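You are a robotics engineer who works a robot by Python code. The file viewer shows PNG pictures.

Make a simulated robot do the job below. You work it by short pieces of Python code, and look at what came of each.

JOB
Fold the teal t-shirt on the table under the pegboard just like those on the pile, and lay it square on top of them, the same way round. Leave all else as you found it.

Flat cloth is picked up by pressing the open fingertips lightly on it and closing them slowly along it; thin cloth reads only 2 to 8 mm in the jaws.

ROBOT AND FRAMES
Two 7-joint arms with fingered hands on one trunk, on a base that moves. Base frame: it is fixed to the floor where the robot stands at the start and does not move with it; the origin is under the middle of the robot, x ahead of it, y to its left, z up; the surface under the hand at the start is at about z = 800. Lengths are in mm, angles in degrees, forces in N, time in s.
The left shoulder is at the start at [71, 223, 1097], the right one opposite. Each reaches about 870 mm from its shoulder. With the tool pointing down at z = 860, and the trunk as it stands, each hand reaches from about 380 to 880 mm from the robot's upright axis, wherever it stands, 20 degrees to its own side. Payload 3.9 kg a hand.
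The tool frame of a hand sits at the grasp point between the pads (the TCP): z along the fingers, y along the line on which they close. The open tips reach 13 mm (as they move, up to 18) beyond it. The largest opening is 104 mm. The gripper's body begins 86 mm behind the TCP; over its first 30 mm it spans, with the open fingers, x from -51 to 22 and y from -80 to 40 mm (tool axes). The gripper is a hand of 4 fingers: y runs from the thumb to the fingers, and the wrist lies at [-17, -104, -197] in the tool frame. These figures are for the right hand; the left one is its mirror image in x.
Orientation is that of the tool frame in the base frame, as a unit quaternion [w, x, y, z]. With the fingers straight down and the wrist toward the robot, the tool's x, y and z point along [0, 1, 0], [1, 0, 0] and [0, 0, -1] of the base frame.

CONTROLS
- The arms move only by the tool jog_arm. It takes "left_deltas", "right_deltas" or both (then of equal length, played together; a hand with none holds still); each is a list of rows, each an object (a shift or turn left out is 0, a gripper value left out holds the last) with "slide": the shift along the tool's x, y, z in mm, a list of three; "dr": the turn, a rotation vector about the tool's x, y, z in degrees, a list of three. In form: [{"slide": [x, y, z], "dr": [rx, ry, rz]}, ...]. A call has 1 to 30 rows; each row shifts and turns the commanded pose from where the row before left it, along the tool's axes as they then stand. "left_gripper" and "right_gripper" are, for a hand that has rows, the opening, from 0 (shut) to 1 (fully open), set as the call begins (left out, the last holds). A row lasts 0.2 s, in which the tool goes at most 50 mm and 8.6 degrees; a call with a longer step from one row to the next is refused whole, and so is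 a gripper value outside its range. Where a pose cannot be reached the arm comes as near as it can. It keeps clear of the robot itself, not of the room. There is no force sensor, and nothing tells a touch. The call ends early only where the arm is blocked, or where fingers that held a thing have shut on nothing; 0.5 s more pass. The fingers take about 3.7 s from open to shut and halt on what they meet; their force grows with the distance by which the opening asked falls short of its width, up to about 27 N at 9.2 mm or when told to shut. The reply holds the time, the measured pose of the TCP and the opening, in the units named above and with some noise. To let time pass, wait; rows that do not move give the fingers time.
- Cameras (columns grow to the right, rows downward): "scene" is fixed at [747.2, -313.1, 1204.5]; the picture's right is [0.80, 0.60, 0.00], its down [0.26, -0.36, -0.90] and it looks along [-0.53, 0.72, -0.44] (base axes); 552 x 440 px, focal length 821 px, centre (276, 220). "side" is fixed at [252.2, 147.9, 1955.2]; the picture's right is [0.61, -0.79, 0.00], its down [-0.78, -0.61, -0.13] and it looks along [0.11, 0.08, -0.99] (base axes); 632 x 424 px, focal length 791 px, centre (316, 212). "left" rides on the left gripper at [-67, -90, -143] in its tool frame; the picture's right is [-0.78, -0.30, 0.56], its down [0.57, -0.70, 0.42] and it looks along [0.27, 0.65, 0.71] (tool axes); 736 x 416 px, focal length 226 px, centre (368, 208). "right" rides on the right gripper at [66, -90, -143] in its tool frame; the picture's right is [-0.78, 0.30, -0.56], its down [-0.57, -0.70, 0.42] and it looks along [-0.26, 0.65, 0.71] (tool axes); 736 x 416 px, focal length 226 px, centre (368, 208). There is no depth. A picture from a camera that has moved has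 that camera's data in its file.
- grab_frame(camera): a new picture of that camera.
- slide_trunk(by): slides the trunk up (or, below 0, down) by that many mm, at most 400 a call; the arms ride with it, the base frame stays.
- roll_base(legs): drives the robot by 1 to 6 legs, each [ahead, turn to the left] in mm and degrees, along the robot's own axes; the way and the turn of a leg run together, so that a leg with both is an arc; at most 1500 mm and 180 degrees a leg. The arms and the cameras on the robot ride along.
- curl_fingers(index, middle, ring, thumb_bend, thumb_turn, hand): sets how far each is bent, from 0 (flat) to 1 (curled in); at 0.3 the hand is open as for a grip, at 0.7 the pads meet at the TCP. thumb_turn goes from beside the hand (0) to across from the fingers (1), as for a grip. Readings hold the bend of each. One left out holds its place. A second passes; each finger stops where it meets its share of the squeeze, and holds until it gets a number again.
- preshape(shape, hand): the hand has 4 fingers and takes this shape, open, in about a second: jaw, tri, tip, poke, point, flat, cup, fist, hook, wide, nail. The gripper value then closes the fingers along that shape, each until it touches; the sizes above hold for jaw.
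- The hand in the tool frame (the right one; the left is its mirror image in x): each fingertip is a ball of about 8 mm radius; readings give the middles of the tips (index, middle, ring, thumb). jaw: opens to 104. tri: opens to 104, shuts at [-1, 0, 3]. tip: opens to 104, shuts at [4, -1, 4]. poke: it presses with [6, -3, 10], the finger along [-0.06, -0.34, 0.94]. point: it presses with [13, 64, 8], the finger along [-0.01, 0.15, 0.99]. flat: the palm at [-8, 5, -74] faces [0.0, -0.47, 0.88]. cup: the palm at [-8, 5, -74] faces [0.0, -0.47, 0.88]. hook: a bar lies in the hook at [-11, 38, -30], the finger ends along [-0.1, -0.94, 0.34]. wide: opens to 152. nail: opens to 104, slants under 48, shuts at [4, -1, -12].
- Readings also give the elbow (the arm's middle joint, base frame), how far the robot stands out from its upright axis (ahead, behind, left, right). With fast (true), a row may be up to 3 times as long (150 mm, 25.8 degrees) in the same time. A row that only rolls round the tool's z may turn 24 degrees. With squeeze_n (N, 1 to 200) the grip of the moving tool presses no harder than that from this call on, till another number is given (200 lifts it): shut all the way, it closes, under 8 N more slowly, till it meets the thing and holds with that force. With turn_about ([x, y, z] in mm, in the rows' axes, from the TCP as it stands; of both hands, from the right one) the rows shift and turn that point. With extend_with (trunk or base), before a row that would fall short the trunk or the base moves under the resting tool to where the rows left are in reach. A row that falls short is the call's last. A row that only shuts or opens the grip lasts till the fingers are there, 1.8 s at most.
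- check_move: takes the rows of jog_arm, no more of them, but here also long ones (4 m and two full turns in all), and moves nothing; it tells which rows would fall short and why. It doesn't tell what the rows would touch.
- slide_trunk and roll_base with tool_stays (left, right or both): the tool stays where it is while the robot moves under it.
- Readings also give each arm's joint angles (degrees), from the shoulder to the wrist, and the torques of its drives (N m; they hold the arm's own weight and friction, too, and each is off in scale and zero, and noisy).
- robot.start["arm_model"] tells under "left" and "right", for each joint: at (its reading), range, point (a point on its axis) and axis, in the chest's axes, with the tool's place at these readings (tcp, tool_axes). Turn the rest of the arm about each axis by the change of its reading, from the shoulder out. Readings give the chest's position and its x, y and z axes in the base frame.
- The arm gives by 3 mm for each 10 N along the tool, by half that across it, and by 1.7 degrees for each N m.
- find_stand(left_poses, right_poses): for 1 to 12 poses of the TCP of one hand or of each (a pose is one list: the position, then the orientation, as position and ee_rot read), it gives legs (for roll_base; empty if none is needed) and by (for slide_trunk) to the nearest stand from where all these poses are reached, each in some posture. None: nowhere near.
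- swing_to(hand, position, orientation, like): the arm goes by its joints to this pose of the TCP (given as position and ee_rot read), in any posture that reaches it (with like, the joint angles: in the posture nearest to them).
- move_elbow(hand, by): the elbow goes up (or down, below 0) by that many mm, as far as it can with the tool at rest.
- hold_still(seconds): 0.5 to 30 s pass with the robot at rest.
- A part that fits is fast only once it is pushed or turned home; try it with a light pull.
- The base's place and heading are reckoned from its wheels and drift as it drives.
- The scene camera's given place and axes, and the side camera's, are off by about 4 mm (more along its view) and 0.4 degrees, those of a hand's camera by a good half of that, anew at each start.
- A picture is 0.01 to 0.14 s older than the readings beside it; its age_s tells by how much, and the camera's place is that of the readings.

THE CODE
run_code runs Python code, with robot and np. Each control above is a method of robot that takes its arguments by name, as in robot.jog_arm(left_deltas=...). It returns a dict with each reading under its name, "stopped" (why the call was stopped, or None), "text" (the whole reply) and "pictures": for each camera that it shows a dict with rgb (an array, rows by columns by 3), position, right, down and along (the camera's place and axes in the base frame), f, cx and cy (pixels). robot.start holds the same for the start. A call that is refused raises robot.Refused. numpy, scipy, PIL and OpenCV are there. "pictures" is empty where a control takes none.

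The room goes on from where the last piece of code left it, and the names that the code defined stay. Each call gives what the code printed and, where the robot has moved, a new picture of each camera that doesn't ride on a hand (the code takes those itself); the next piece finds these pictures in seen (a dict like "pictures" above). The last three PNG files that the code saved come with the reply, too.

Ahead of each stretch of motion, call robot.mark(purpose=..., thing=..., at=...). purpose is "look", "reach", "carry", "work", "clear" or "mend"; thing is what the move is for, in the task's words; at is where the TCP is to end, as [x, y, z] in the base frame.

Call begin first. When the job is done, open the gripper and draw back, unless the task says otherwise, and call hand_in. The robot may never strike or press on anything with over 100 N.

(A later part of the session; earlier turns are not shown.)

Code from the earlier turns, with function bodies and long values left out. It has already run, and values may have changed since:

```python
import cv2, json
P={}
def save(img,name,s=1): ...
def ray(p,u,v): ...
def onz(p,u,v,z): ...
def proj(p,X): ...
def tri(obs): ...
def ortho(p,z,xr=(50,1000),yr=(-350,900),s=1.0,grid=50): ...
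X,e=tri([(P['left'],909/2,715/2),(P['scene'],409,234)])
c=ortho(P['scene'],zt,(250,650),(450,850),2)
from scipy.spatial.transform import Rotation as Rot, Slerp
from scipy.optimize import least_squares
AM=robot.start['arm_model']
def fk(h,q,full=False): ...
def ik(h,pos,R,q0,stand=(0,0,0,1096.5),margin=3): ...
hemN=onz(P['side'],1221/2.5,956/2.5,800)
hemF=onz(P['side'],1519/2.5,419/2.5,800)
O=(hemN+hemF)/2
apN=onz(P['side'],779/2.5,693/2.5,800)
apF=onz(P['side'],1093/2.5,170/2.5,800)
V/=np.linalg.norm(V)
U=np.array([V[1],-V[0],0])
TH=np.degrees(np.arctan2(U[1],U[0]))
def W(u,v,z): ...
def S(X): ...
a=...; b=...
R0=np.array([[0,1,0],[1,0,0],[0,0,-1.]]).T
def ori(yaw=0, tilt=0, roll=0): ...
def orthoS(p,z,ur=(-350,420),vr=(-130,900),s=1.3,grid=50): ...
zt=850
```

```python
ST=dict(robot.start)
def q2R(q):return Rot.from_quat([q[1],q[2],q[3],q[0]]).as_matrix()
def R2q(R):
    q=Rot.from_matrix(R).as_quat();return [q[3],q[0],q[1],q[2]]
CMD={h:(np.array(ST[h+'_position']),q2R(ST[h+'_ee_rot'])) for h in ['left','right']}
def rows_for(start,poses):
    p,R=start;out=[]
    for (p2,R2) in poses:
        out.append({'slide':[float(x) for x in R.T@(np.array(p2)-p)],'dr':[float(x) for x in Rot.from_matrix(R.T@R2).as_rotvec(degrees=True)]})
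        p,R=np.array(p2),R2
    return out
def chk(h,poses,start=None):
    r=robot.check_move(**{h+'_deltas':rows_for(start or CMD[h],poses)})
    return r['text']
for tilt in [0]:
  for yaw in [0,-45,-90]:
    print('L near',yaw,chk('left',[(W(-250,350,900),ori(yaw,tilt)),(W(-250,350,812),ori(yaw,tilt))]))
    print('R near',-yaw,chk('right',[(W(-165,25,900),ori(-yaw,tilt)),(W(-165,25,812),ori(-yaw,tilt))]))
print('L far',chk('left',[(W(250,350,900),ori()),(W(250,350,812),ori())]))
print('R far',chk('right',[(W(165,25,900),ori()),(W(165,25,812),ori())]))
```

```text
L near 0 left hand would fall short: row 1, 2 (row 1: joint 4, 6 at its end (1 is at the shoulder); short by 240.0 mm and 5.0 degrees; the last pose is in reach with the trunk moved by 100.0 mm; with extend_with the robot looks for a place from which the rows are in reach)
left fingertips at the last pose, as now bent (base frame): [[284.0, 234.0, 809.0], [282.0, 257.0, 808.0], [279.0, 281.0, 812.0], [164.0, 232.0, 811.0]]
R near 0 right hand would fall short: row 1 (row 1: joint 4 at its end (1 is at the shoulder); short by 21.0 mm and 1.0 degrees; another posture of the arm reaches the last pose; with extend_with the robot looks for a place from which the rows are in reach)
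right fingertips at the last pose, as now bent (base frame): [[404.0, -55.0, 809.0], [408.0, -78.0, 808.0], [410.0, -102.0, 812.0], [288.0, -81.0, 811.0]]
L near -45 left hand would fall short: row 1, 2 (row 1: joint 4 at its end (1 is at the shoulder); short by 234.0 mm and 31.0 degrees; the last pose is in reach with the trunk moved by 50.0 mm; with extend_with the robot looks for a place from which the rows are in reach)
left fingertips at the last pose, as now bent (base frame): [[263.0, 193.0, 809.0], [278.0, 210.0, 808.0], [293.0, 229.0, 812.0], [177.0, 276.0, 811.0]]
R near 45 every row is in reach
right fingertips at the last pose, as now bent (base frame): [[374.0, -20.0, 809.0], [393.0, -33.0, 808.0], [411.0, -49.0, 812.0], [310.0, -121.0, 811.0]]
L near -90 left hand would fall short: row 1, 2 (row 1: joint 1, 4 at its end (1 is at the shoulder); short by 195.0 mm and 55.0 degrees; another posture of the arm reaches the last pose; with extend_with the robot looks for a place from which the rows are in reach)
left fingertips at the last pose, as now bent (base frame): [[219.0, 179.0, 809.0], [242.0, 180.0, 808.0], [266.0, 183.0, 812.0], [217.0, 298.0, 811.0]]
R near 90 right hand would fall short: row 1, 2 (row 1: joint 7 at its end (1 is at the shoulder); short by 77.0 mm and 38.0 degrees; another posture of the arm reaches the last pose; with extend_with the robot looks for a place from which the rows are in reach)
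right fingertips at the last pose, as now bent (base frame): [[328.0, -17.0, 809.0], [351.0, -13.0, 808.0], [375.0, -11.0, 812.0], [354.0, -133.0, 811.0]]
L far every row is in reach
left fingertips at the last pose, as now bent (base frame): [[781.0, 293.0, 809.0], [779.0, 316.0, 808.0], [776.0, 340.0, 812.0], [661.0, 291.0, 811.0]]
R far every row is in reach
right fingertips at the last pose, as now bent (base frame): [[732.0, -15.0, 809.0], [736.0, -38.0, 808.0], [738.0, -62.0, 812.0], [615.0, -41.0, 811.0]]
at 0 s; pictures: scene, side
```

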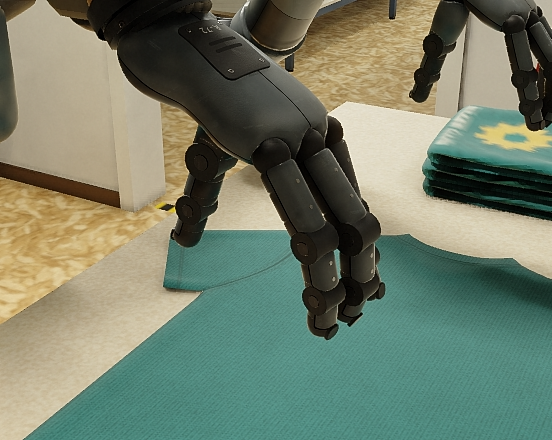

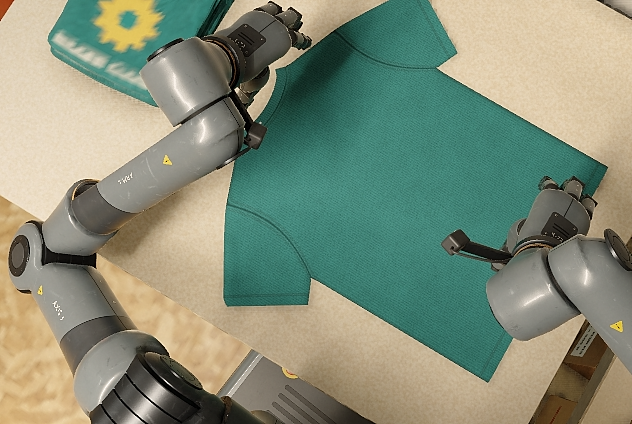

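```python
def follow(h,poses,q0,stand,p0=None,n=6):
    q=np.array(q0,float);out=[]
    T,RT=fk(h,q);x,y,hd,cz=stand;Rb=Rot.from_euler('z',hd,degrees=True).as_matrix()
    p=Rb@T+[x,y,cz];R=Rb@RT
    for (p2,R2) in poses:
        sl=Slerp([0,1],Rot.from_matrix([R,R2]));emax=0
        for s in np.linspace(0,1,n+1)[1:]:
            q,e=ik(h,p+(p2-p)*s,sl(s).as_matrix(),q,stand);emax=max(emax,e)
        p,R=p2,R2
        rg=np.array(AM[h]['range']);mg=np.minimum(q-rg[:,0],rg[:,1]-q)
        out.append((round(emax,1),int(mg.min()),int(mg.argmin())+1,q.round(0)))
    return out
for back,up in [(0,200),(0,280),(60,150),(100,100),(130,50),(100,180)]:
    st=(-back,0,0,1096.5+up)
    L=follow('left',[(W(255,350,812),ori()),(W(100,350,950),ori(0,20)),(W(-50,350,830),ori(0,40)),(W(-255,350,812),ori()),(W(-100,350,950),ori(0,-10)),(W(50,350,830),ori(0,-25))],ST['left_joint angles'],st)
    Rr=follow('right',[(W(165,25,812),ori()),(W(100,25,880),ori(0,20)),(W(30,25,830),ori(0,40)),(W(-165,25,812),ori()),(W(-100,25,880),ori(0,-10)),(W(-30,25,830),ori(0,-25))],ST['right_joint angles'],st)
    print(back,up);print(' L',[x[:3] for x in L]);print(' R',[x[:3] for x in Rr])
```

```text
0 200
 L [(np.float64(0.0), 42, 4), (np.float64(0.0), 30, 4), (np.float64(0.0), 7, 2), (np.float64(0.0), 3, 1), (np.float64(0.1), 5, 4), (np.float64(0.0), 22, 2)]
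 R [(np.float64(0.0), 29, 5), (np.float64(0.0), 3, 5), (np.float64(21.0), 3, 3), (np.float64(12.2), 7, 3), (np.float64(0.0), 4, 3), (np.float64(0.0), 12, 3)]
0 280
 L [(np.float64(12.8), 14, 3), (np.float64(181.0), 3, 4), (np.float64(178.7), 3, 4), (np.float64(203.9), 3, 4), (np.float64(253.3), 3, 4), (np.float64(207.9), 3, 4)]
 R [(np.float64(0.4), 3, 5), (np.float64(0.0), 3, 5), (np.float64(39.8), 3, 3), (np.float64(29.9), 3, 3), (np.float64(0.0), 4, 3), (np.float64(0.0), 13, 3)]
60 150
 L [(np.float64(3.0), 18, 4), (np.float64(0.0), 32, 4), (np.float64(0.0), 37, 4), (np.float64(0.0), 4, 4), (np.float64(0.2), 11, 6), (np.float64(0.0), 23, 6)]
 R [(np.float64(0.0), 17, 7), (np.float64(0.0), 3, 5), (np.float64(16.4), 3, 3), (np.float64(8.4), 6, 3), (np.float64(0.0), 3, 3), (np.float64(0.0), 18, 3)]
100 100
 L [(np.float64(18.9), 18, 4), (np.float64(155.9), 3, 4), (np.float64(218.7), 3, 4), (np.float64(305.8), 3, 4), (np.float64(295.6), 3, 4), (np.float64(188.4), 3, 4)]
 R [(np.float64(4.0), 3, 7), (np.float64(0.0), 3, 5), (np.float64(12.3), 3, 5), (np.float64(4.9), 5, 3), (np.float64(0.0), 4, 3), (np.float64(0.0), 21, 3)]
130 50
 L [(np.float64(30.6), 18, 4), (np.float64(137.4), 3, 4), (np.float64(226.8), 3, 4), (np.float64(305.5), 3, 4), (np.float64(290.8), 3, 4), (np.float64(171.8), 3, 4)]
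 R [(np.float64(15.1), 3, 7), (np.float64(0.0), 9, 5), (np.float64(8.5), 3, 3), (np.float64(1.5), 3, 3), (np.float64(0.0), 9, 3), (np.float64(0.0), 21, 7)]
100 180
 L [(np.float64(43.9), 18, 4), (np.float64(145.9), 3, 4), (np.float64(182.1), 3, 4), (np.float64(268.0), 3, 4), (np.float64(266.9), 3, 4), (np.float64(176.1), 3, 4)]
 R [(np.float64(27.6), 3, 7), (np.float64(9.2), 3, 5), (np.float64(23.9), 3, 3), (np.float64(15.4), 4, 3), (np.float64(0.0), 3, 3), (np.float64(0.0), 22, 3)]
at 0 s; pictures: none, as the robot has not moved
```

```python
def lean(R,a):
    # turn about the shirt's v axis; a>0 leans the hand toward the robot (fingers point to +u)
    return Rot.from_rotvec(-V*np.radians(a)).as_matrix()@R
print(lean(ori(),30).round(2))
for yaw in [90,75,60,-90]:
    print('R',yaw,chk('right',[(W(168,40,870),ori(yaw)),(W(168,40,812),ori(yaw)),(W(100,40,880),lean(ori(yaw),25)),(W(30,40,830),lean(ori(yaw),45))]))
print('L',chk('left',[(W(250,368,870),ori()),(W(250,368,812),ori()),(W(100,368,930),lean(ori(),20)),(W(-10,368,830),lean(ori(),35))]))
```

```text
[[-0.12  0.86  0.5 ]
 [ 0.99  0.1   0.06]
 [ 0.    0.5  -0.87]]
R 90 right hand would fall short: row 1, 2, 3, 4 (row 1: joint 7 at its end (1 is at the shoulder); short by 110.0 mm and 51.0 degrees; another posture of the arm reaches the last pose; with extend_with the robot looks for a place from which the rows are in reach)
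right fingertips at the last pose, as now bent (base frame): [[526.0, 22.0, 820.0], [542.0, 25.0, 835.0], [556.0, 26.0, 855.0], [547.0, -95.0, 829.0]]
R 75 right hand would fall short: row 1, 2, 3, 4 (row 1: joint 7 at its end (1 is at the shoulder); short by 96.0 mm and 38.0 degrees; another posture of the arm reaches the last pose; with extend_with the robot looks for a place from which the rows are in reach)
right fingertips at the last pose, as now bent (base frame): [[536.0, 25.0, 831.0], [553.0, 22.0, 846.0], [568.0, 16.0, 865.0], [536.0, -94.0, 818.0]]
R 60 right hand would fall short: row 1, 2, 3, 4 (row 1: joint 7 at its end (1 is at the shoulder); short by 77.0 mm and 25.0 degrees; another posture of the arm reaches the last pose; with extend_with the robot looks for a place from which the rows are in reach)
right fingertips at the last pose, as now bent (base frame): [[548.0, 23.0, 842.0], [564.0, 14.0, 855.0], [577.0, 3.0, 872.0], [525.0, -90.0, 808.0]]
R -90 right hand would fall short: row 2 (row 2: joint 5 at its end (1 is at the shoulder); short by 35.0 mm and 0.0 degrees; another posture of the arm reaches the last pose; with extend_with the robot looks for a place from which the rows are in reach)
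right fingertips at the last pose, as now bent (base frame): [[556.0, -93.0, 836.0], [541.0, -96.0, 819.0], [521.0, -97.0, 805.0], [532.0, 24.0, 829.0]]
L every row is in reach
left fingertips at the last pose, as now bent (base frame): [[511.0, 279.0, 861.0], [510.0, 302.0, 861.0], [505.0, 326.0, 864.0], [412.0, 279.0, 795.0]]
at 0 s; pictures: scene, side
```

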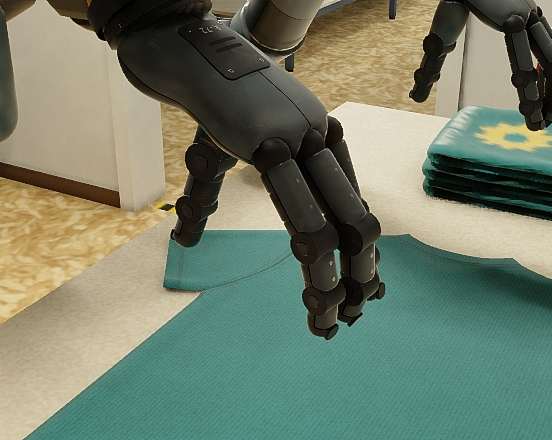

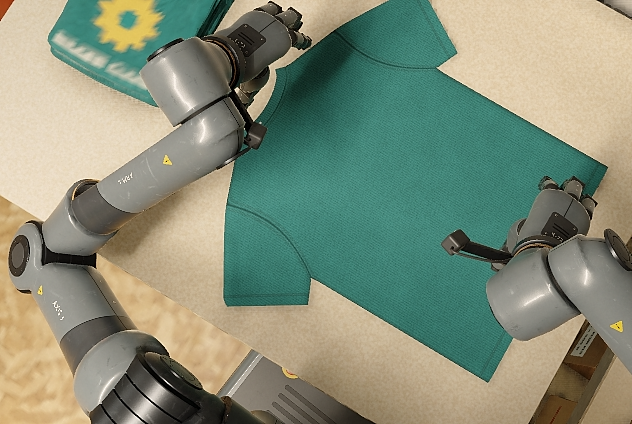

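```python
g=lambda im,ga=0.6:(255*(im/255.)**ga).astype(np.uint8)
save(g(P['right']['rgb'][0:416,380:736]),'r1.png',3)
save(g(P['side']['rgb'][200:424,450:632]),'s1.png',5)
for (a,b) in [(1000,375),(1472,130),(1100,355),(1150,420),(1080,365),(960,247),(1330,260),(1472,200),(1190,410),(810,750),(1020,790),(765,690),(750,830)]:
    d=ray(P['right'],a/2,b/2);o=S(P['right']['position']);dd=np.array([d@U,d@V,d[2]])
    print((a,b),'wall',(o+dd*(400-o[0])/dd[0]).round(),'v=-100',(o+dd*(-100-o[1])/dd[1]).round(),'z800',(o+dd*(800-o[2])/dd[2]).round())
print(S(P['scene']['position']),S(ST['right_elbow']))
```

```text
(1000, 375) wall [ 400. -294.  913.] v=-100 [ 197. -100. 1002.] z800 [ 657. -539.  800.]
(1472, 130) wall [ 400. -287. 1279.] v=-100 [ 201. -100. 1215.] z800 [-1095.  1119.   800.]
(1100, 355) wall [ 400. -338. 1009.] v=-100 [ 173. -100. 1064.] z800 [ 1274. -1253.   800.]
(1150, 420) wall [ 400. -490.  997.] v=-100 [ 114. -100. 1073.] z800 [ 1142. -1502.   800.]
(1080, 365) wall [ 400. -339.  987.] v=-100 [ 172. -100. 1052.] z800 [ 1051. -1023.   800.]
(960, 247) wall [ 400. -102.  989.] v=-100 [ 397. -100.  990.] z800 [1071. -475.  800.]
(1330, 260) wall [ 400. -351. 1192.] v=-100 [ 166. -100. 1160.] z800 [-2391.  2647.   800.]
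(1472, 200) wall [ 400. -355. 1269.] v=-100 [ 164. -100. 1198.] z800 [-1167.  1342.   800.]
(1190, 410) wall [ 400. -498. 1036.] v=-100 [ 112. -100. 1089.] z800 [ 1689. -2274.   800.]
(810, 750) wall [  400. -4724. -4405.] v=-100 [ -55. -100.  824.] z800 [ -53. -121.  800.]
(1020, 790) wall [  400. -5346. -2047.] v=-100 [ -58. -100.  972.] z800 [ -32. -399.  800.]
(765, 690) wall [  400. -1859. -1647.] v=-100 [ -18. -100.  761.] z800 [-25. -71. 800.]
(750, 830) wall [ 400. 4989. 7610.] v=-100 [-108. -100.  767.] z800 [-105.  -76.  800.]
[ 203.75883746 -260.20013845 1204.5       ] [-193.29098072 -243.63143648 1140.        ]
at 0 s; pictures: r1.png, s1.png
```

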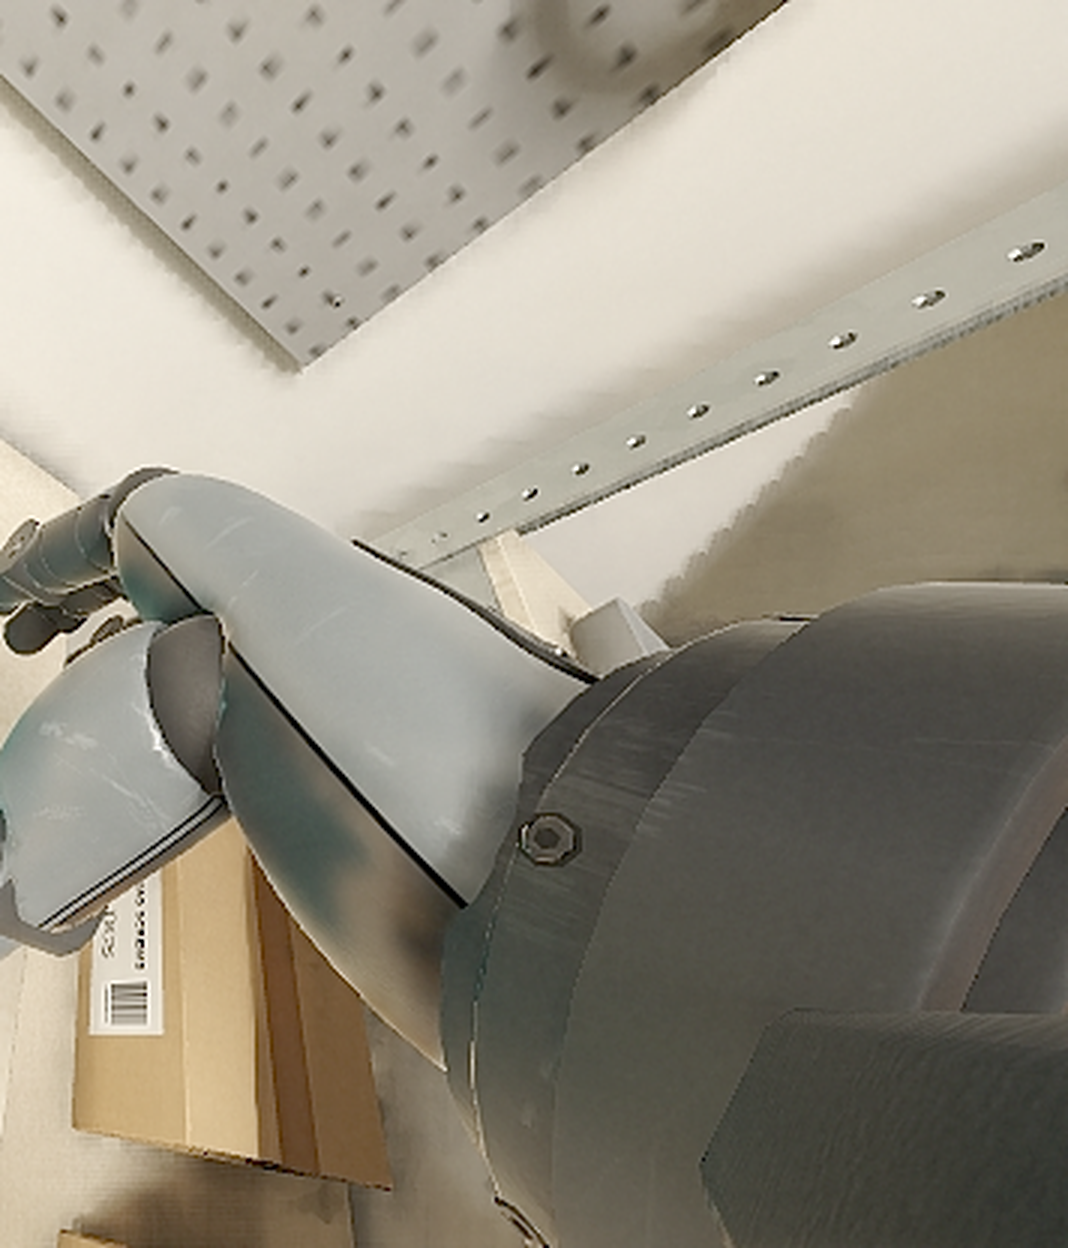

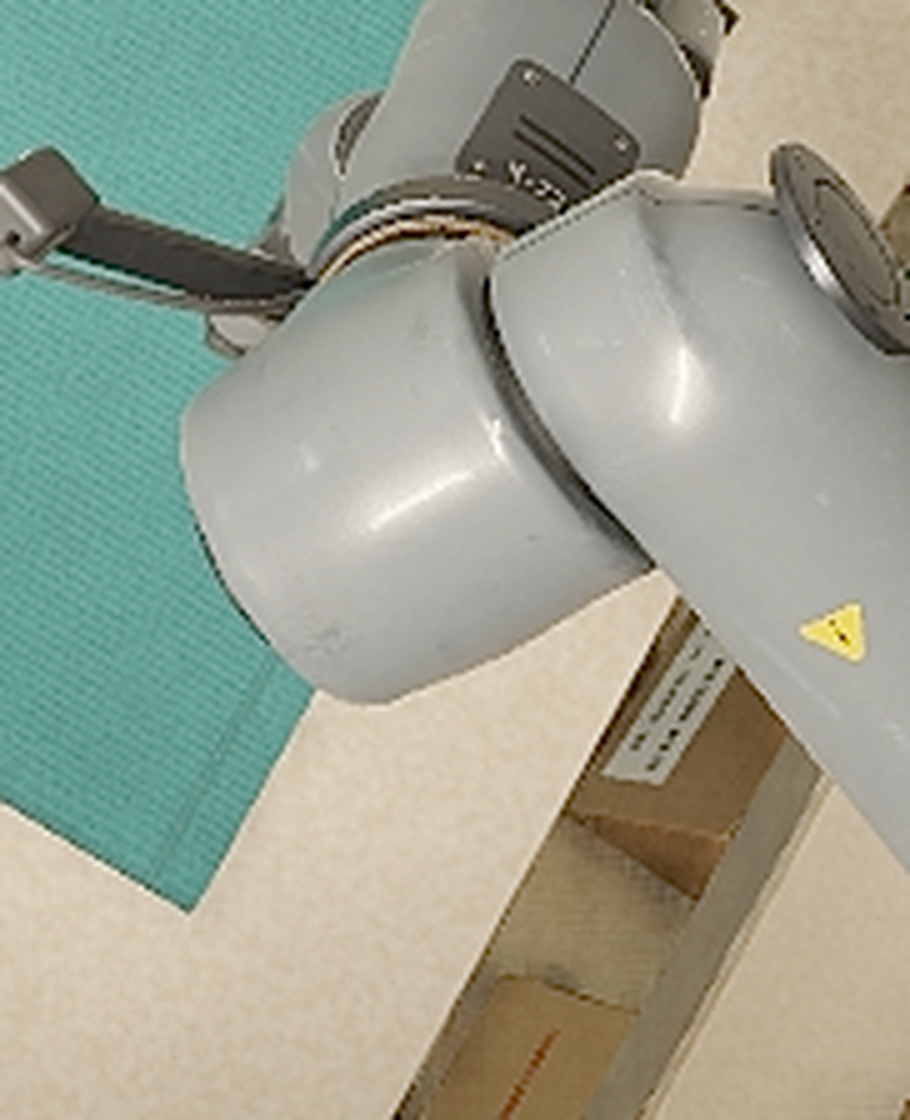

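```python
sp=lambda a,b:(P['side'],450+a/5,200+b/5)
rp=lambda a,b:(P['right'],380+a/3,b/3)
for s_,r_ in [((572,815),(75,1128)),((505,975),(62,1232)),((635,778),(90,1033)),((603,768),(90,1033)),((635,785),(162,1033))]:
    X,e=tri([sp(*s_),rp(*r_)]);print(S(X).round(),e)
def plane_vz(p,u,v):
    d=ray(p,u,v);o=S(p['position']);dd=np.array([d@U,d@V,d[2]]);return o,dd
for nm,ob in dict(boardtop1=sp(830,775),boardtop2=sp(645,1118),beam1=sp(780,740),beam2=sp(575,1118),rtop1=rp(500,540),rtop2=rp(560,645),rbeam=rp(478,545),rbeam2=rp(505,615),rlow=rp(352,1200),rlow2=rp(355,1240)).items():
    o,dd=plane_vz(*ob)
    print(nm,[(v,int((o+dd*(v-o[1])/dd[1])[0]),int((o+dd*(v-o[1])/dd[1])[2])) for v in (-120,-160,-200,-250,-300,-350)])
```

```text
[-84. -66. 858.] [array([ 10. , -14.9]), array([-4.7, 24.5])]
[-123.  -85.  829.] [array([ 14.6, -16.2]), array([-8.6, 31. ])]
[-59. -67. 869.] [array([  9.1, -22.9]), array([-1. , 31.8])]
[-62. -54. 884.] [array([  9.3, -23.5]), array([-1.1, 34.3])]
[-66. -49. 928.] [array([  9.6, -26.3]), array([ 1.4, 42.3])]
boardtop1 [(-120, -62, 856), (-160, -44, 739), (-200, -25, 622), (-250, -3, 476), (-300, 19, 330), (-350, 42, 184)]
boardtop2 [(-120, -168, 857), (-160, -162, 740), (-200, -155, 623), (-250, -146, 477), (-300, -138, 331), (-350, -129, 186)]
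beam1 [(-120, -53, 806), (-160, -34, 684), (-200, -15, 562), (-250, 8, 409), (-300, 32, 257), (-350, 56, 104)]
beam2 [(-120, -176, 807), (-160, -170, 685), (-200, -164, 563), (-250, -156, 411), (-300, -149, 258), (-350, -141, 106)]
rtop1 [(-120, 190, 1054), (-160, 228, 1045), (-200, 265, 1035), (-250, 313, 1023), (-300, 360, 1010), (-350, 408, 998)]
rtop2 [(-120, 125, 1060), (-160, 154, 1051), (-200, 183, 1041), (-250, 219, 1030), (-300, 255, 1019), (-350, 292, 1008)]
rbeam [(-120, 192, 1046), (-160, 231, 1035), (-200, 269, 1024), (-250, 317, 1010), (-300, 365, 996), (-350, 413, 983)]
rbeam2 [(-120, 149, 1046), (-160, 181, 1035), (-200, 213, 1024), (-250, 253, 1011), (-300, 294, 997), (-350, 334, 983)]
rlow [(-120, -62, 946), (-160, -59, 921), (-200, -56, 896), (-250, -53, 864), (-300, -50, 833), (-350, -47, 802)]
rlow2 [(-120, -72, 945), (-160, -71, 920), (-200, -70, 895), (-250, -69, 863), (-300, -67, 832), (-350, -66, 801)]
at 0 s; pictures: none, as the robot has not moved
```

```python
for nm,(a,b) in dict(counter_corner=(163,208),counter_c2=(122,211),counter_left=(0,178),doorframe=(436,112),blue_leg=(292,70),blue2=(392,18)).items():
    print(nm,S(onz(P['scene'],a,b,0)).round())
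print('table corner',S(onz(P['scene'],347,102,800)).round())
for z in (250,300,350):print('base edge',z,onz(P['side'],630/2.5,878/2.5,z).round(),onz(P['side'],548/2.5,985/2.5,z).round())
print(fk('right',ST['left_joint angles']))
rng=np.random.default_rng(0)
def stand_of(u,v,hd,up):
    p=W(u,v,0);return (p[0],p[1],TH+hd,1096.5+up)
def best(h,pos,R,st,n=10,branch=-1):
    rg=np.array(AM[h]['range']);res=[]
    for i in range(n):
        q0=np.array([rng.uniform(-10,80),rng.uniform(10,80),rng.uniform(-50,40),rng.uniform(50,130),rng.uniform(0,110),-70,rng.uniform(-40,90)])
        q,e=ik(h,pos,R,q0,st)
        if e<1 and q[5]*branch>0:
            mg=np.minimum(q-rg[:,0],rg[:,1]-q);res.append((mg.min(),mg.argmin()+1,q))
    if not res:return None
    r=max(res,key=lambda x:x[0]);x,y,hd,cz=st
    el=Rot.from_euler('z',hd,degrees=True).as_matrix()@fk(h,r[2],True)[2][3]+[x,y,cz]
    return int(r[0]),int(r[1]),r[2].round().astype(int).tolist(),S(el).round().astype(int).tolist()
for s_ in [(-640,280,0,100),(-620,280,0,160)]:
    st=stand_of(*s_);print(s_)
    for h,p,R in [('left',W(-250,368,812),ori()),('left',W(-100,368,930),lean(ori(),-15)),('left',W(10,368,830),lean(ori(),-30)),('right',W(-168,40,812),ori(90)),('right',W(-30,40,830),lean(ori(90),-35))]:
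        print('  ',h,S(p).round(),best(h,p,R,st))
for s_ in [(-500,280,0,40),(-510,280,0,100)]:
    st=stand_of(*s_);print(s_)
    for h,p,R in [('left',W(250,368,812),ori()),('left',W(-10,368,830),lean(ori(),30)),('right',W(168,40,812),ori(90)),('right',W(168,40,812),ori(70)),('right',W(30,40,830),lean(ori(90),35))]:
        print('  ',h,S(p).round(),best(h,p,R,st))
```

```text
counter_corner [-1390.  1750.     0.]
counter_c2 [-1496.  1662.     0.]
counter_left [-2070.  1660.     0.]
doorframe [-928. 3180.    0.]
blue_leg [-1822.  3455.     0.]
blue2 [-1842.  4868.     0.]
table corner [-315.  872.  800.]
base edge 250 [116. 214. 250.] [  4. 213. 250.]
base edge 300 [120. 212. 300.] [ 11. 211. 300.]
base edge 350 [124. 210. 350.] [ 18. 209. 350.]
(array([ 469.28916174, -383.91715913, -131.41247163]), array([[ 0.00264303,  0.99997637,  0.00667338],
       [ 0.99998713, -0.00267322,  0.00440649],
       [ 0.00442268,  0.00666132, -0.99996991]]))
(-640, 280, 0, 100)
   left [-250.  368.  812.] (16, 4, [-25, 1, -40, 127, -30, -73, 26], [-674, 485, 924])
   left [-100.  368.  930.] (27, 4, [54, 52, -59, 117, 51, -86, 71], [-341, 678, 1116])
   left [ 10. 368. 830.] (36, 6, [63, 26, -62, 61, 63, -78, 45], [-288, 554, 1099])
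   right [-168.   40.  812.] (36, 4, [13, 55, -21, 107, 88, -76, -63], [-487, -169, 1032])
   right [-30.  40. 830.] None
(-620, 280, 0, 160)
   left [-250.  368.  812.] (23, 4, [-28, 8, -41, 121, -31, -63, 35], [-674, 514, 992])
   left [-100.  368.  930.] (27, 6, [39, 45, -55, 116, 38, -87, 67], [-354, 667, 1108])
   left [ 10. 368. 830.] (42, 6, [58, 25, -65, 61, 60, -73, 46], [-280, 554, 1132])
   right [-168.   40.  812.] (40, 4, [7, 49, -21, 104, 82, -74, -68], [-489, -152, 1063])
   right [-30.  40. 830.] None
(-500, 280, 0, 40)
   left [250. 368. 812.] (49, 2, [59, 26, -57, 64, 34, -60, 52], [-157, 561, 1021])
   left [-10. 368. 830.] (21, 4, [-22, 1, -36, 122, -45, -45, 36], [-515, 485, 858])
   right [168.  40. 812.] (26, 6, [56, 34, -27, 48, 85, -88, -80], [-167, -49, 1036])
   right [168.  40. 812.] (43, 6, [48, 44, -34, 67, 89, -72, -55], [-203, -101, 1025])
   right [ 30.  40. 830.] (21, 4, [-1, 41, -3, 123, 68, -67, -78], [-405, -133, 918])
(-510, 280, 0, 100)
   left [250. 368. 812.] (43, 2, [59, 21, -63, 51, 35, -50, 53], [-166, 532, 1072])
   left [-10. 368. 830.] (31, 4, [-15, 13, -38, 112, -50, -43, 58], [-498, 550, 915])
   right [168.  40. 812.] None
   right [168.  40. 812.] (46, 6, [50, 38, -37, 54, 89, -68, -63], [-199, -71, 1074])
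   right [ 30.  40. 830.] (29, 4, [-1, 30, -3, 115, 61, -69, -88], [-416, -85, 944])
at 0 s; pictures: none, as the robot has not moved
```

```python
save(g(P['scene']['rgb'][0:140,380:552]),'a.png',7)
save(g(P['left']['rgb'][150:416,0:300],0.55),'b.png',4)
save(g(P['side']['rgb'][0:60,0:60]),'c.png',8)
X,e=tri([(P['scene'],545,80),(P['left'],455/2,690/2)]);print(S(X).round(),e)
for a,b in [(455,690),(455,760),(440,700),(395,735),(420,740),(465,660)]:
    o,dd=plane_vz(P['left'],a/2,b/2);print((a,b),[(v,int((o+dd*(v-o[1])/dd[1])[0]),int((o+dd*(v-o[1])/dd[1])[2])) for v in (900,1000,1200,1500)])
for a,b in [(436,100),(460,40),(538,67),(545,80)]:
    o,dd=plane_vz(P['scene'],a,b);print((a,b),[(v,int((o+dd*(v-o[1])/dd[1])[0]),int((o+dd*(v-o[1])/dd[1])[2])) for v in (900,1000,1200,1500)])
o,dd=plane_vz(P['side'],4,6);print([(v,int((o+dd*(v-o[1])/dd[1])[0]),int((o+dd*(v-o[1])/dd[1])[2])) for v in (900,1000,1200,1300)])
```

```text
[ 31. 643. 956.] [array([ 6. , -8.8]), array([11.2,  2.4])]
(455, 690) [(900, 166, 812), (1000, 218, 751), (1200, 321, 630), (1500, 476, 449)]
(455, 760) [(900, 102, 809), (1000, 140, 748), (1200, 217, 626), (1500, 333, 443)]
(440, 700) [(900, 156, 826), (1000, 206, 769), (1200, 305, 654), (1500, 454, 482)]
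(395, 735) [(900, 127, 864), (1000, 170, 815), (1200, 258, 715), (1500, 389, 567)]
(420, 740) [(900, 121, 842), (1000, 164, 788), (1200, 249, 680), (1500, 376, 518)]
(465, 660) [(900, 198, 802), (1000, 256, 739), (1200, 372, 615), (1500, 547, 428)]
(436, 100) [(900, -179, 817), (1000, -212, 783), (1200, -278, 716), (1500, -377, 616)]
(460, 40) [(900, -151, 912), (1000, -182, 886), (1200, -243, 836), (1500, -335, 760)]
(538, 67) [(900, -36, 888), (1000, -57, 860), (1200, -98, 806), (1500, -160, 724)]
(545, 80) [(900, -24, 871), (1000, -43, 842), (1200, -83, 784), (1500, -142, 698)]
[(900, -75, 816), (1000, -50, 639), (1200, -1, 286), (1300, 23, 109)]
at 0 s; pictures: a.png, b.png, c.png
```

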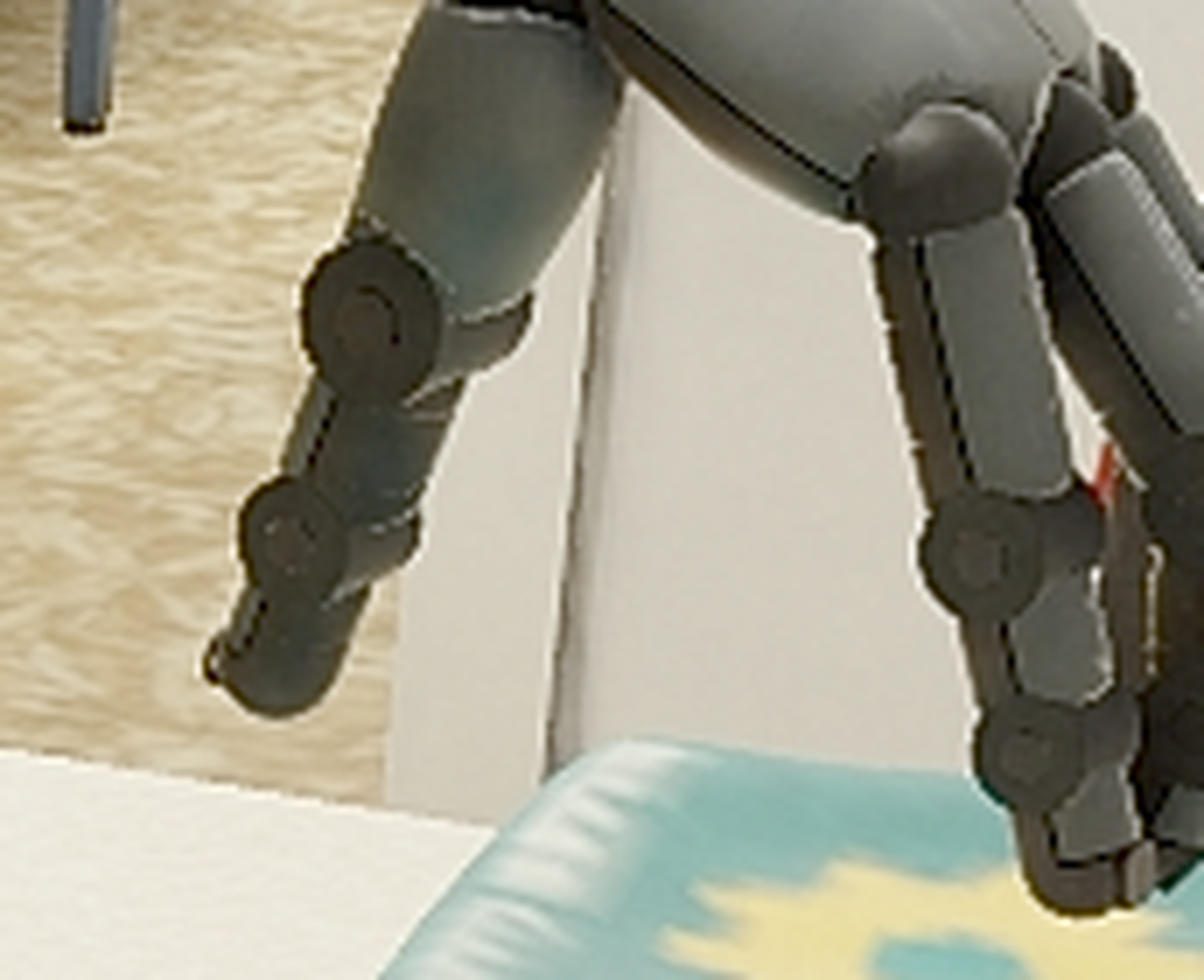

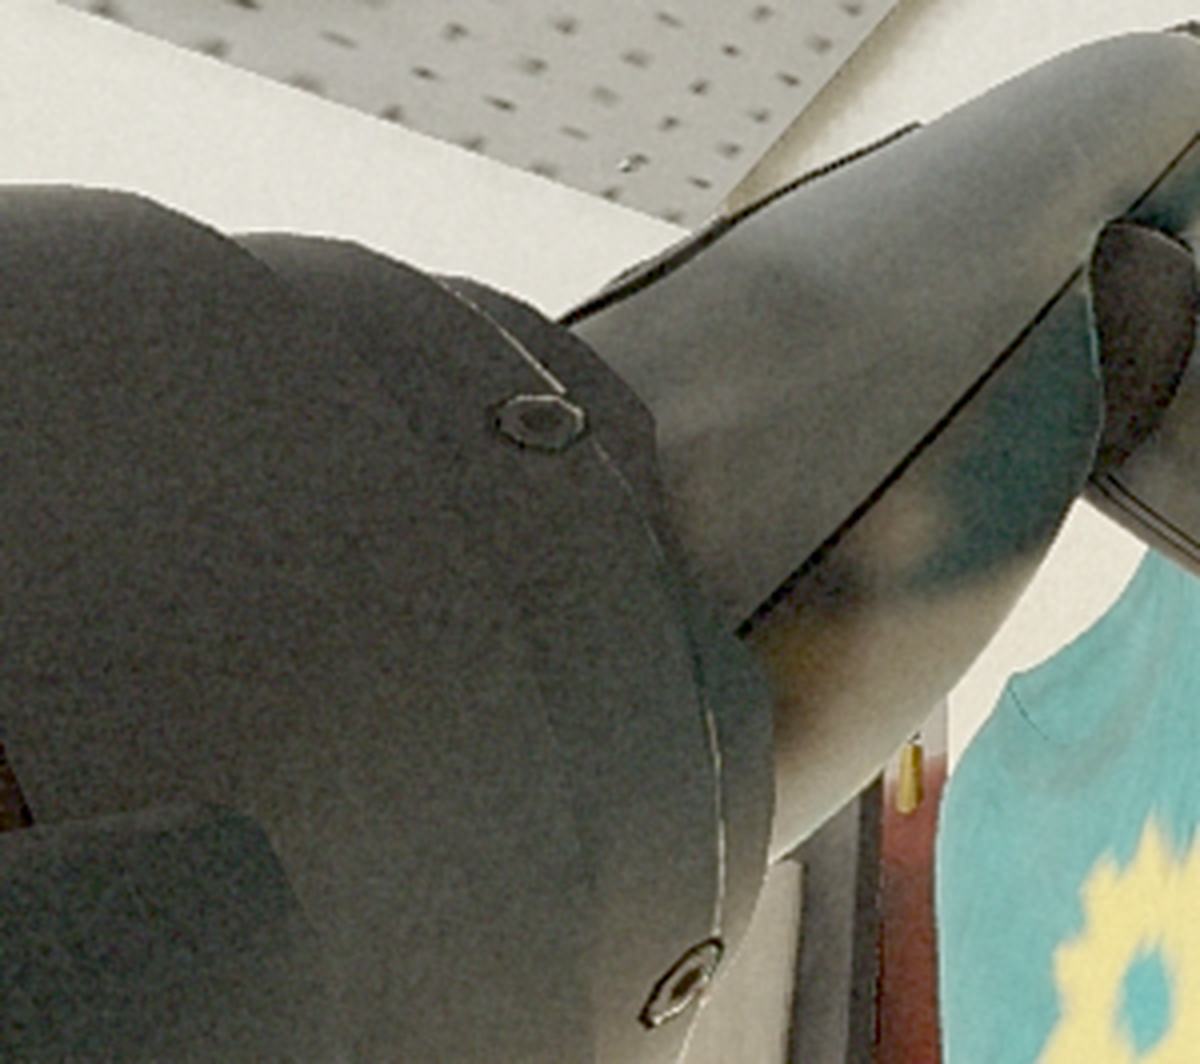

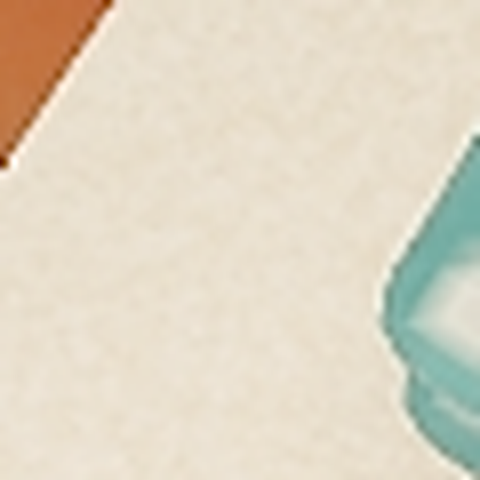

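```python
def simlegs(legs,u=-501,v=140,h=-6.9):
    for d,t in legs:
        c=d if t==0 else 2*d/np.radians(t)*np.sin(np.radians(t)/2)
        u+=c*np.cos(np.radians(h+t/2));v+=c*np.sin(np.radians(h+t/2));h+=t
    return round(u),round(v),h
legs=[[-170,30],[70,40],[72,0],[96,-61]]
print(simlegs(legs))
def upd(r,show=True):
    global ST
    ST.update({k:v for k,v in r.items() if k not in('pictures',)})
    if show:
        print('t',r.get('t'),'stopped',r.get('stopped'))
        for h in ['left','right']:
            print(h,'uvz',S(ST[h+'_position']).round(1),'open',ST[h+'_opening'],'q',ST[h+'_joint angles'],'elbow',S(ST[h+'_elbow']).round())
    return r
def resync(hs=('left','right')):
    for h in hs: CMD[h]=(np.array(ST[h+'_position']),q2R(ST[h+'_ee_rot']))
robot.mark(purpose='reach',thing='teal t-shirt, far side',at=W(250,368,900).tolist())
r=upd(robot.roll_base(legs=legs));resync()
print(r['text'])
b=ST['robot x, y, heading'];print(S([b[0],b[1],0]),b[2]-TH)
def grab(*cs):
    for c in cs:
        r=robot.grab_frame(camera=c);P[c]=r['pictures'][c];upd(r,False)
grab('left','right','side')
save(np.vstack([P['left']['rgb'],P['right']['rgb']]),'hands.png',1.6)
```

```text
(-508, 277, 2.1000000000000014)
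t 7.2 stopped None
left uvz [-53.  672.6 964.6] open 103.6 q [1.6, 52.4, 21.6, 134.4, 54.8, -97.3, 23.9] elbow [-419.  735.  930.]
right uvz [ -6.2 300.8 980.6] open 103.6 q [83.8, 48.5, -58.5, 108.7, -118.0, 92.4, -106.3] elbow [-148.  -59. 1140.]
t: 7.2
left_position: [381.3, 582.5, 964.6]
left_ee_rot: [0.004, 0.651, 0.759, 0.001]
left_opening: 103.6
left_shape: jaw
left_bend: [0.3, 0.3, 0.3, 0.3, 0.98]
left_fingertips: [[-11.9, 58.6, 2.8], [11.1, 60.3, 3.5], [34.6, 60.0, 0.2], [0.0, -60.7, 1.1]]
left_joint angles: [1.6, 52.4, 21.6, 134.4, 54.8, -97.3, 23.9]
left_joint torques: [7.8, 8.64, 3.8, 3.88, -0.96, 1.01, -0.03]
left_elbow: [10.0, 601.0, 930.1]
right_position: [472.0, 218.9, 980.6]
right_ee_rot: [-0.001, 0.651, 0.759, -0.001]
right_opening: 103.6
right_shape: jaw
right_bend: [0.3, 0.3, 0.3, 0.3, 0.98]
right_fingertips: [[12.3, 58.6, 2.7], [-11.4, 60.5, 3.7], [-35.2, 59.9, -0.1], [0.3, -60.8, 0.8]]
right_joint angles: [83.8, 48.5, -58.5, 108.7, -118.0, 92.4, -106.3]
right_joint torques: [20.67, 3.72, 8.21, -2.35, -0.23, 0.06, 0.11]
right_elbow: [374.1, -155.0, 1139.9]
trunk travel left (down, up): [-549.0, 391.0]
robot x, y, heading: [-30.1, 133.3, 8.7]
stands out: [580.0, 240.0, 540.0, 410.0]
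chest position: [-24.7, 132.6, 1096.5]
chest axes: [[0.9885, 0.151, 0.0003], [-0.151, 0.9885, -0.0005], [-0.0004, 0.0004, 1.0]]
[-514.89350705  275.53025804    0.        ] 1.8653116339217597
at 7 s; pictures: scene, side, hands.png
```

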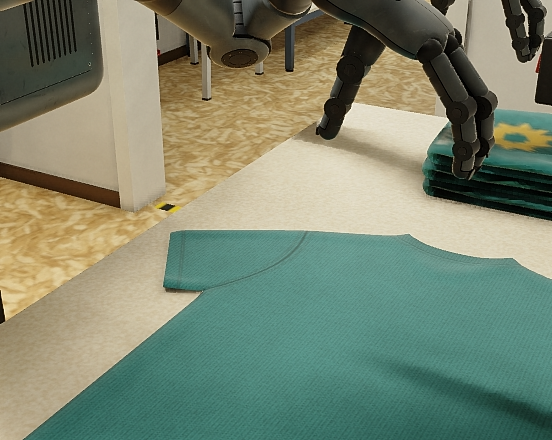

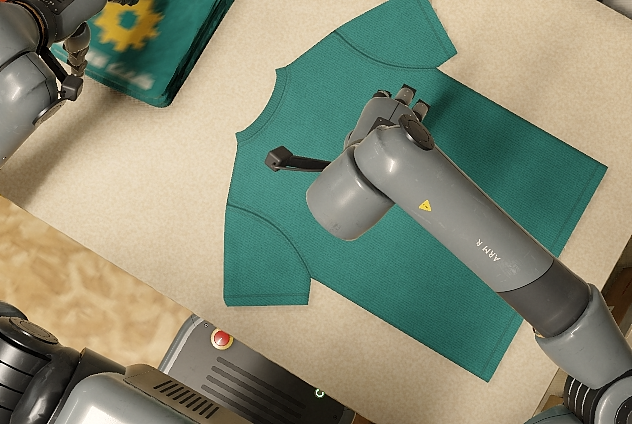

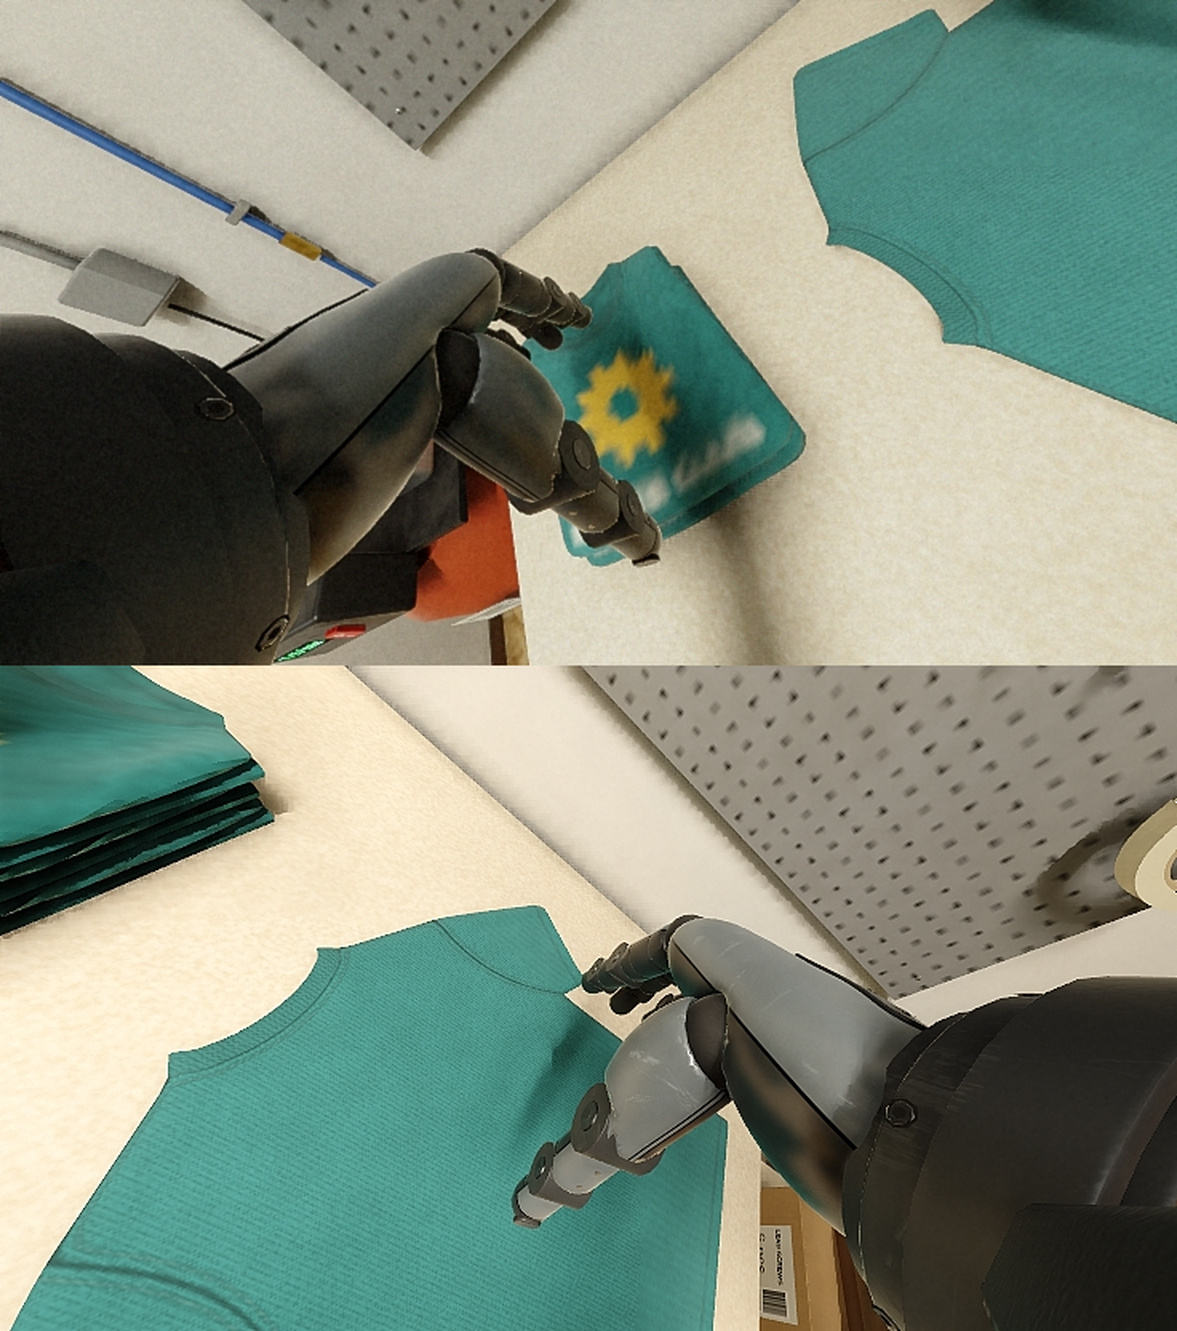

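```python
grab('scene')
P1=dict(P)
zt=848
save(np.hstack([orthoS(P[c],zt,(-150,200),(550,850),1.7) for c in ['side','left','right']]),'pile_o.png')
def mask(im):
    im=im.astype(int);return ((im[...,1]-im[...,0])>18).astype(np.uint8)
def outline(base,ims):
    out=base.copy()
    for im,col in ims:
        cs,_=cv2.findContours(mask(im),cv2.RETR_LIST,cv2.CHAIN_APPROX_NONE)
        cv2.drawContours(out,[c for c in cs if len(c)>100],-1,col,1)
    return out
A=dict(ur=(-320,320),vr=(-30,530),s=2)
save(outline(orthoS(P['side'],800,**A),[(orthoS(P['left'],800,grid=0,**A),(255,0,0)),(orthoS(P['right'],800,grid=0,**A),(0,0,255)),(orthoS(P['scene'],800,grid=0,**A),(255,255,0))]),'cmp.png')
save(g(P['right']['rgb'][0:190,0:200],0.5),'pr.png',6)
```

```text
at 7 s; pictures: pile_o.png, cmp.png, pr.png
```

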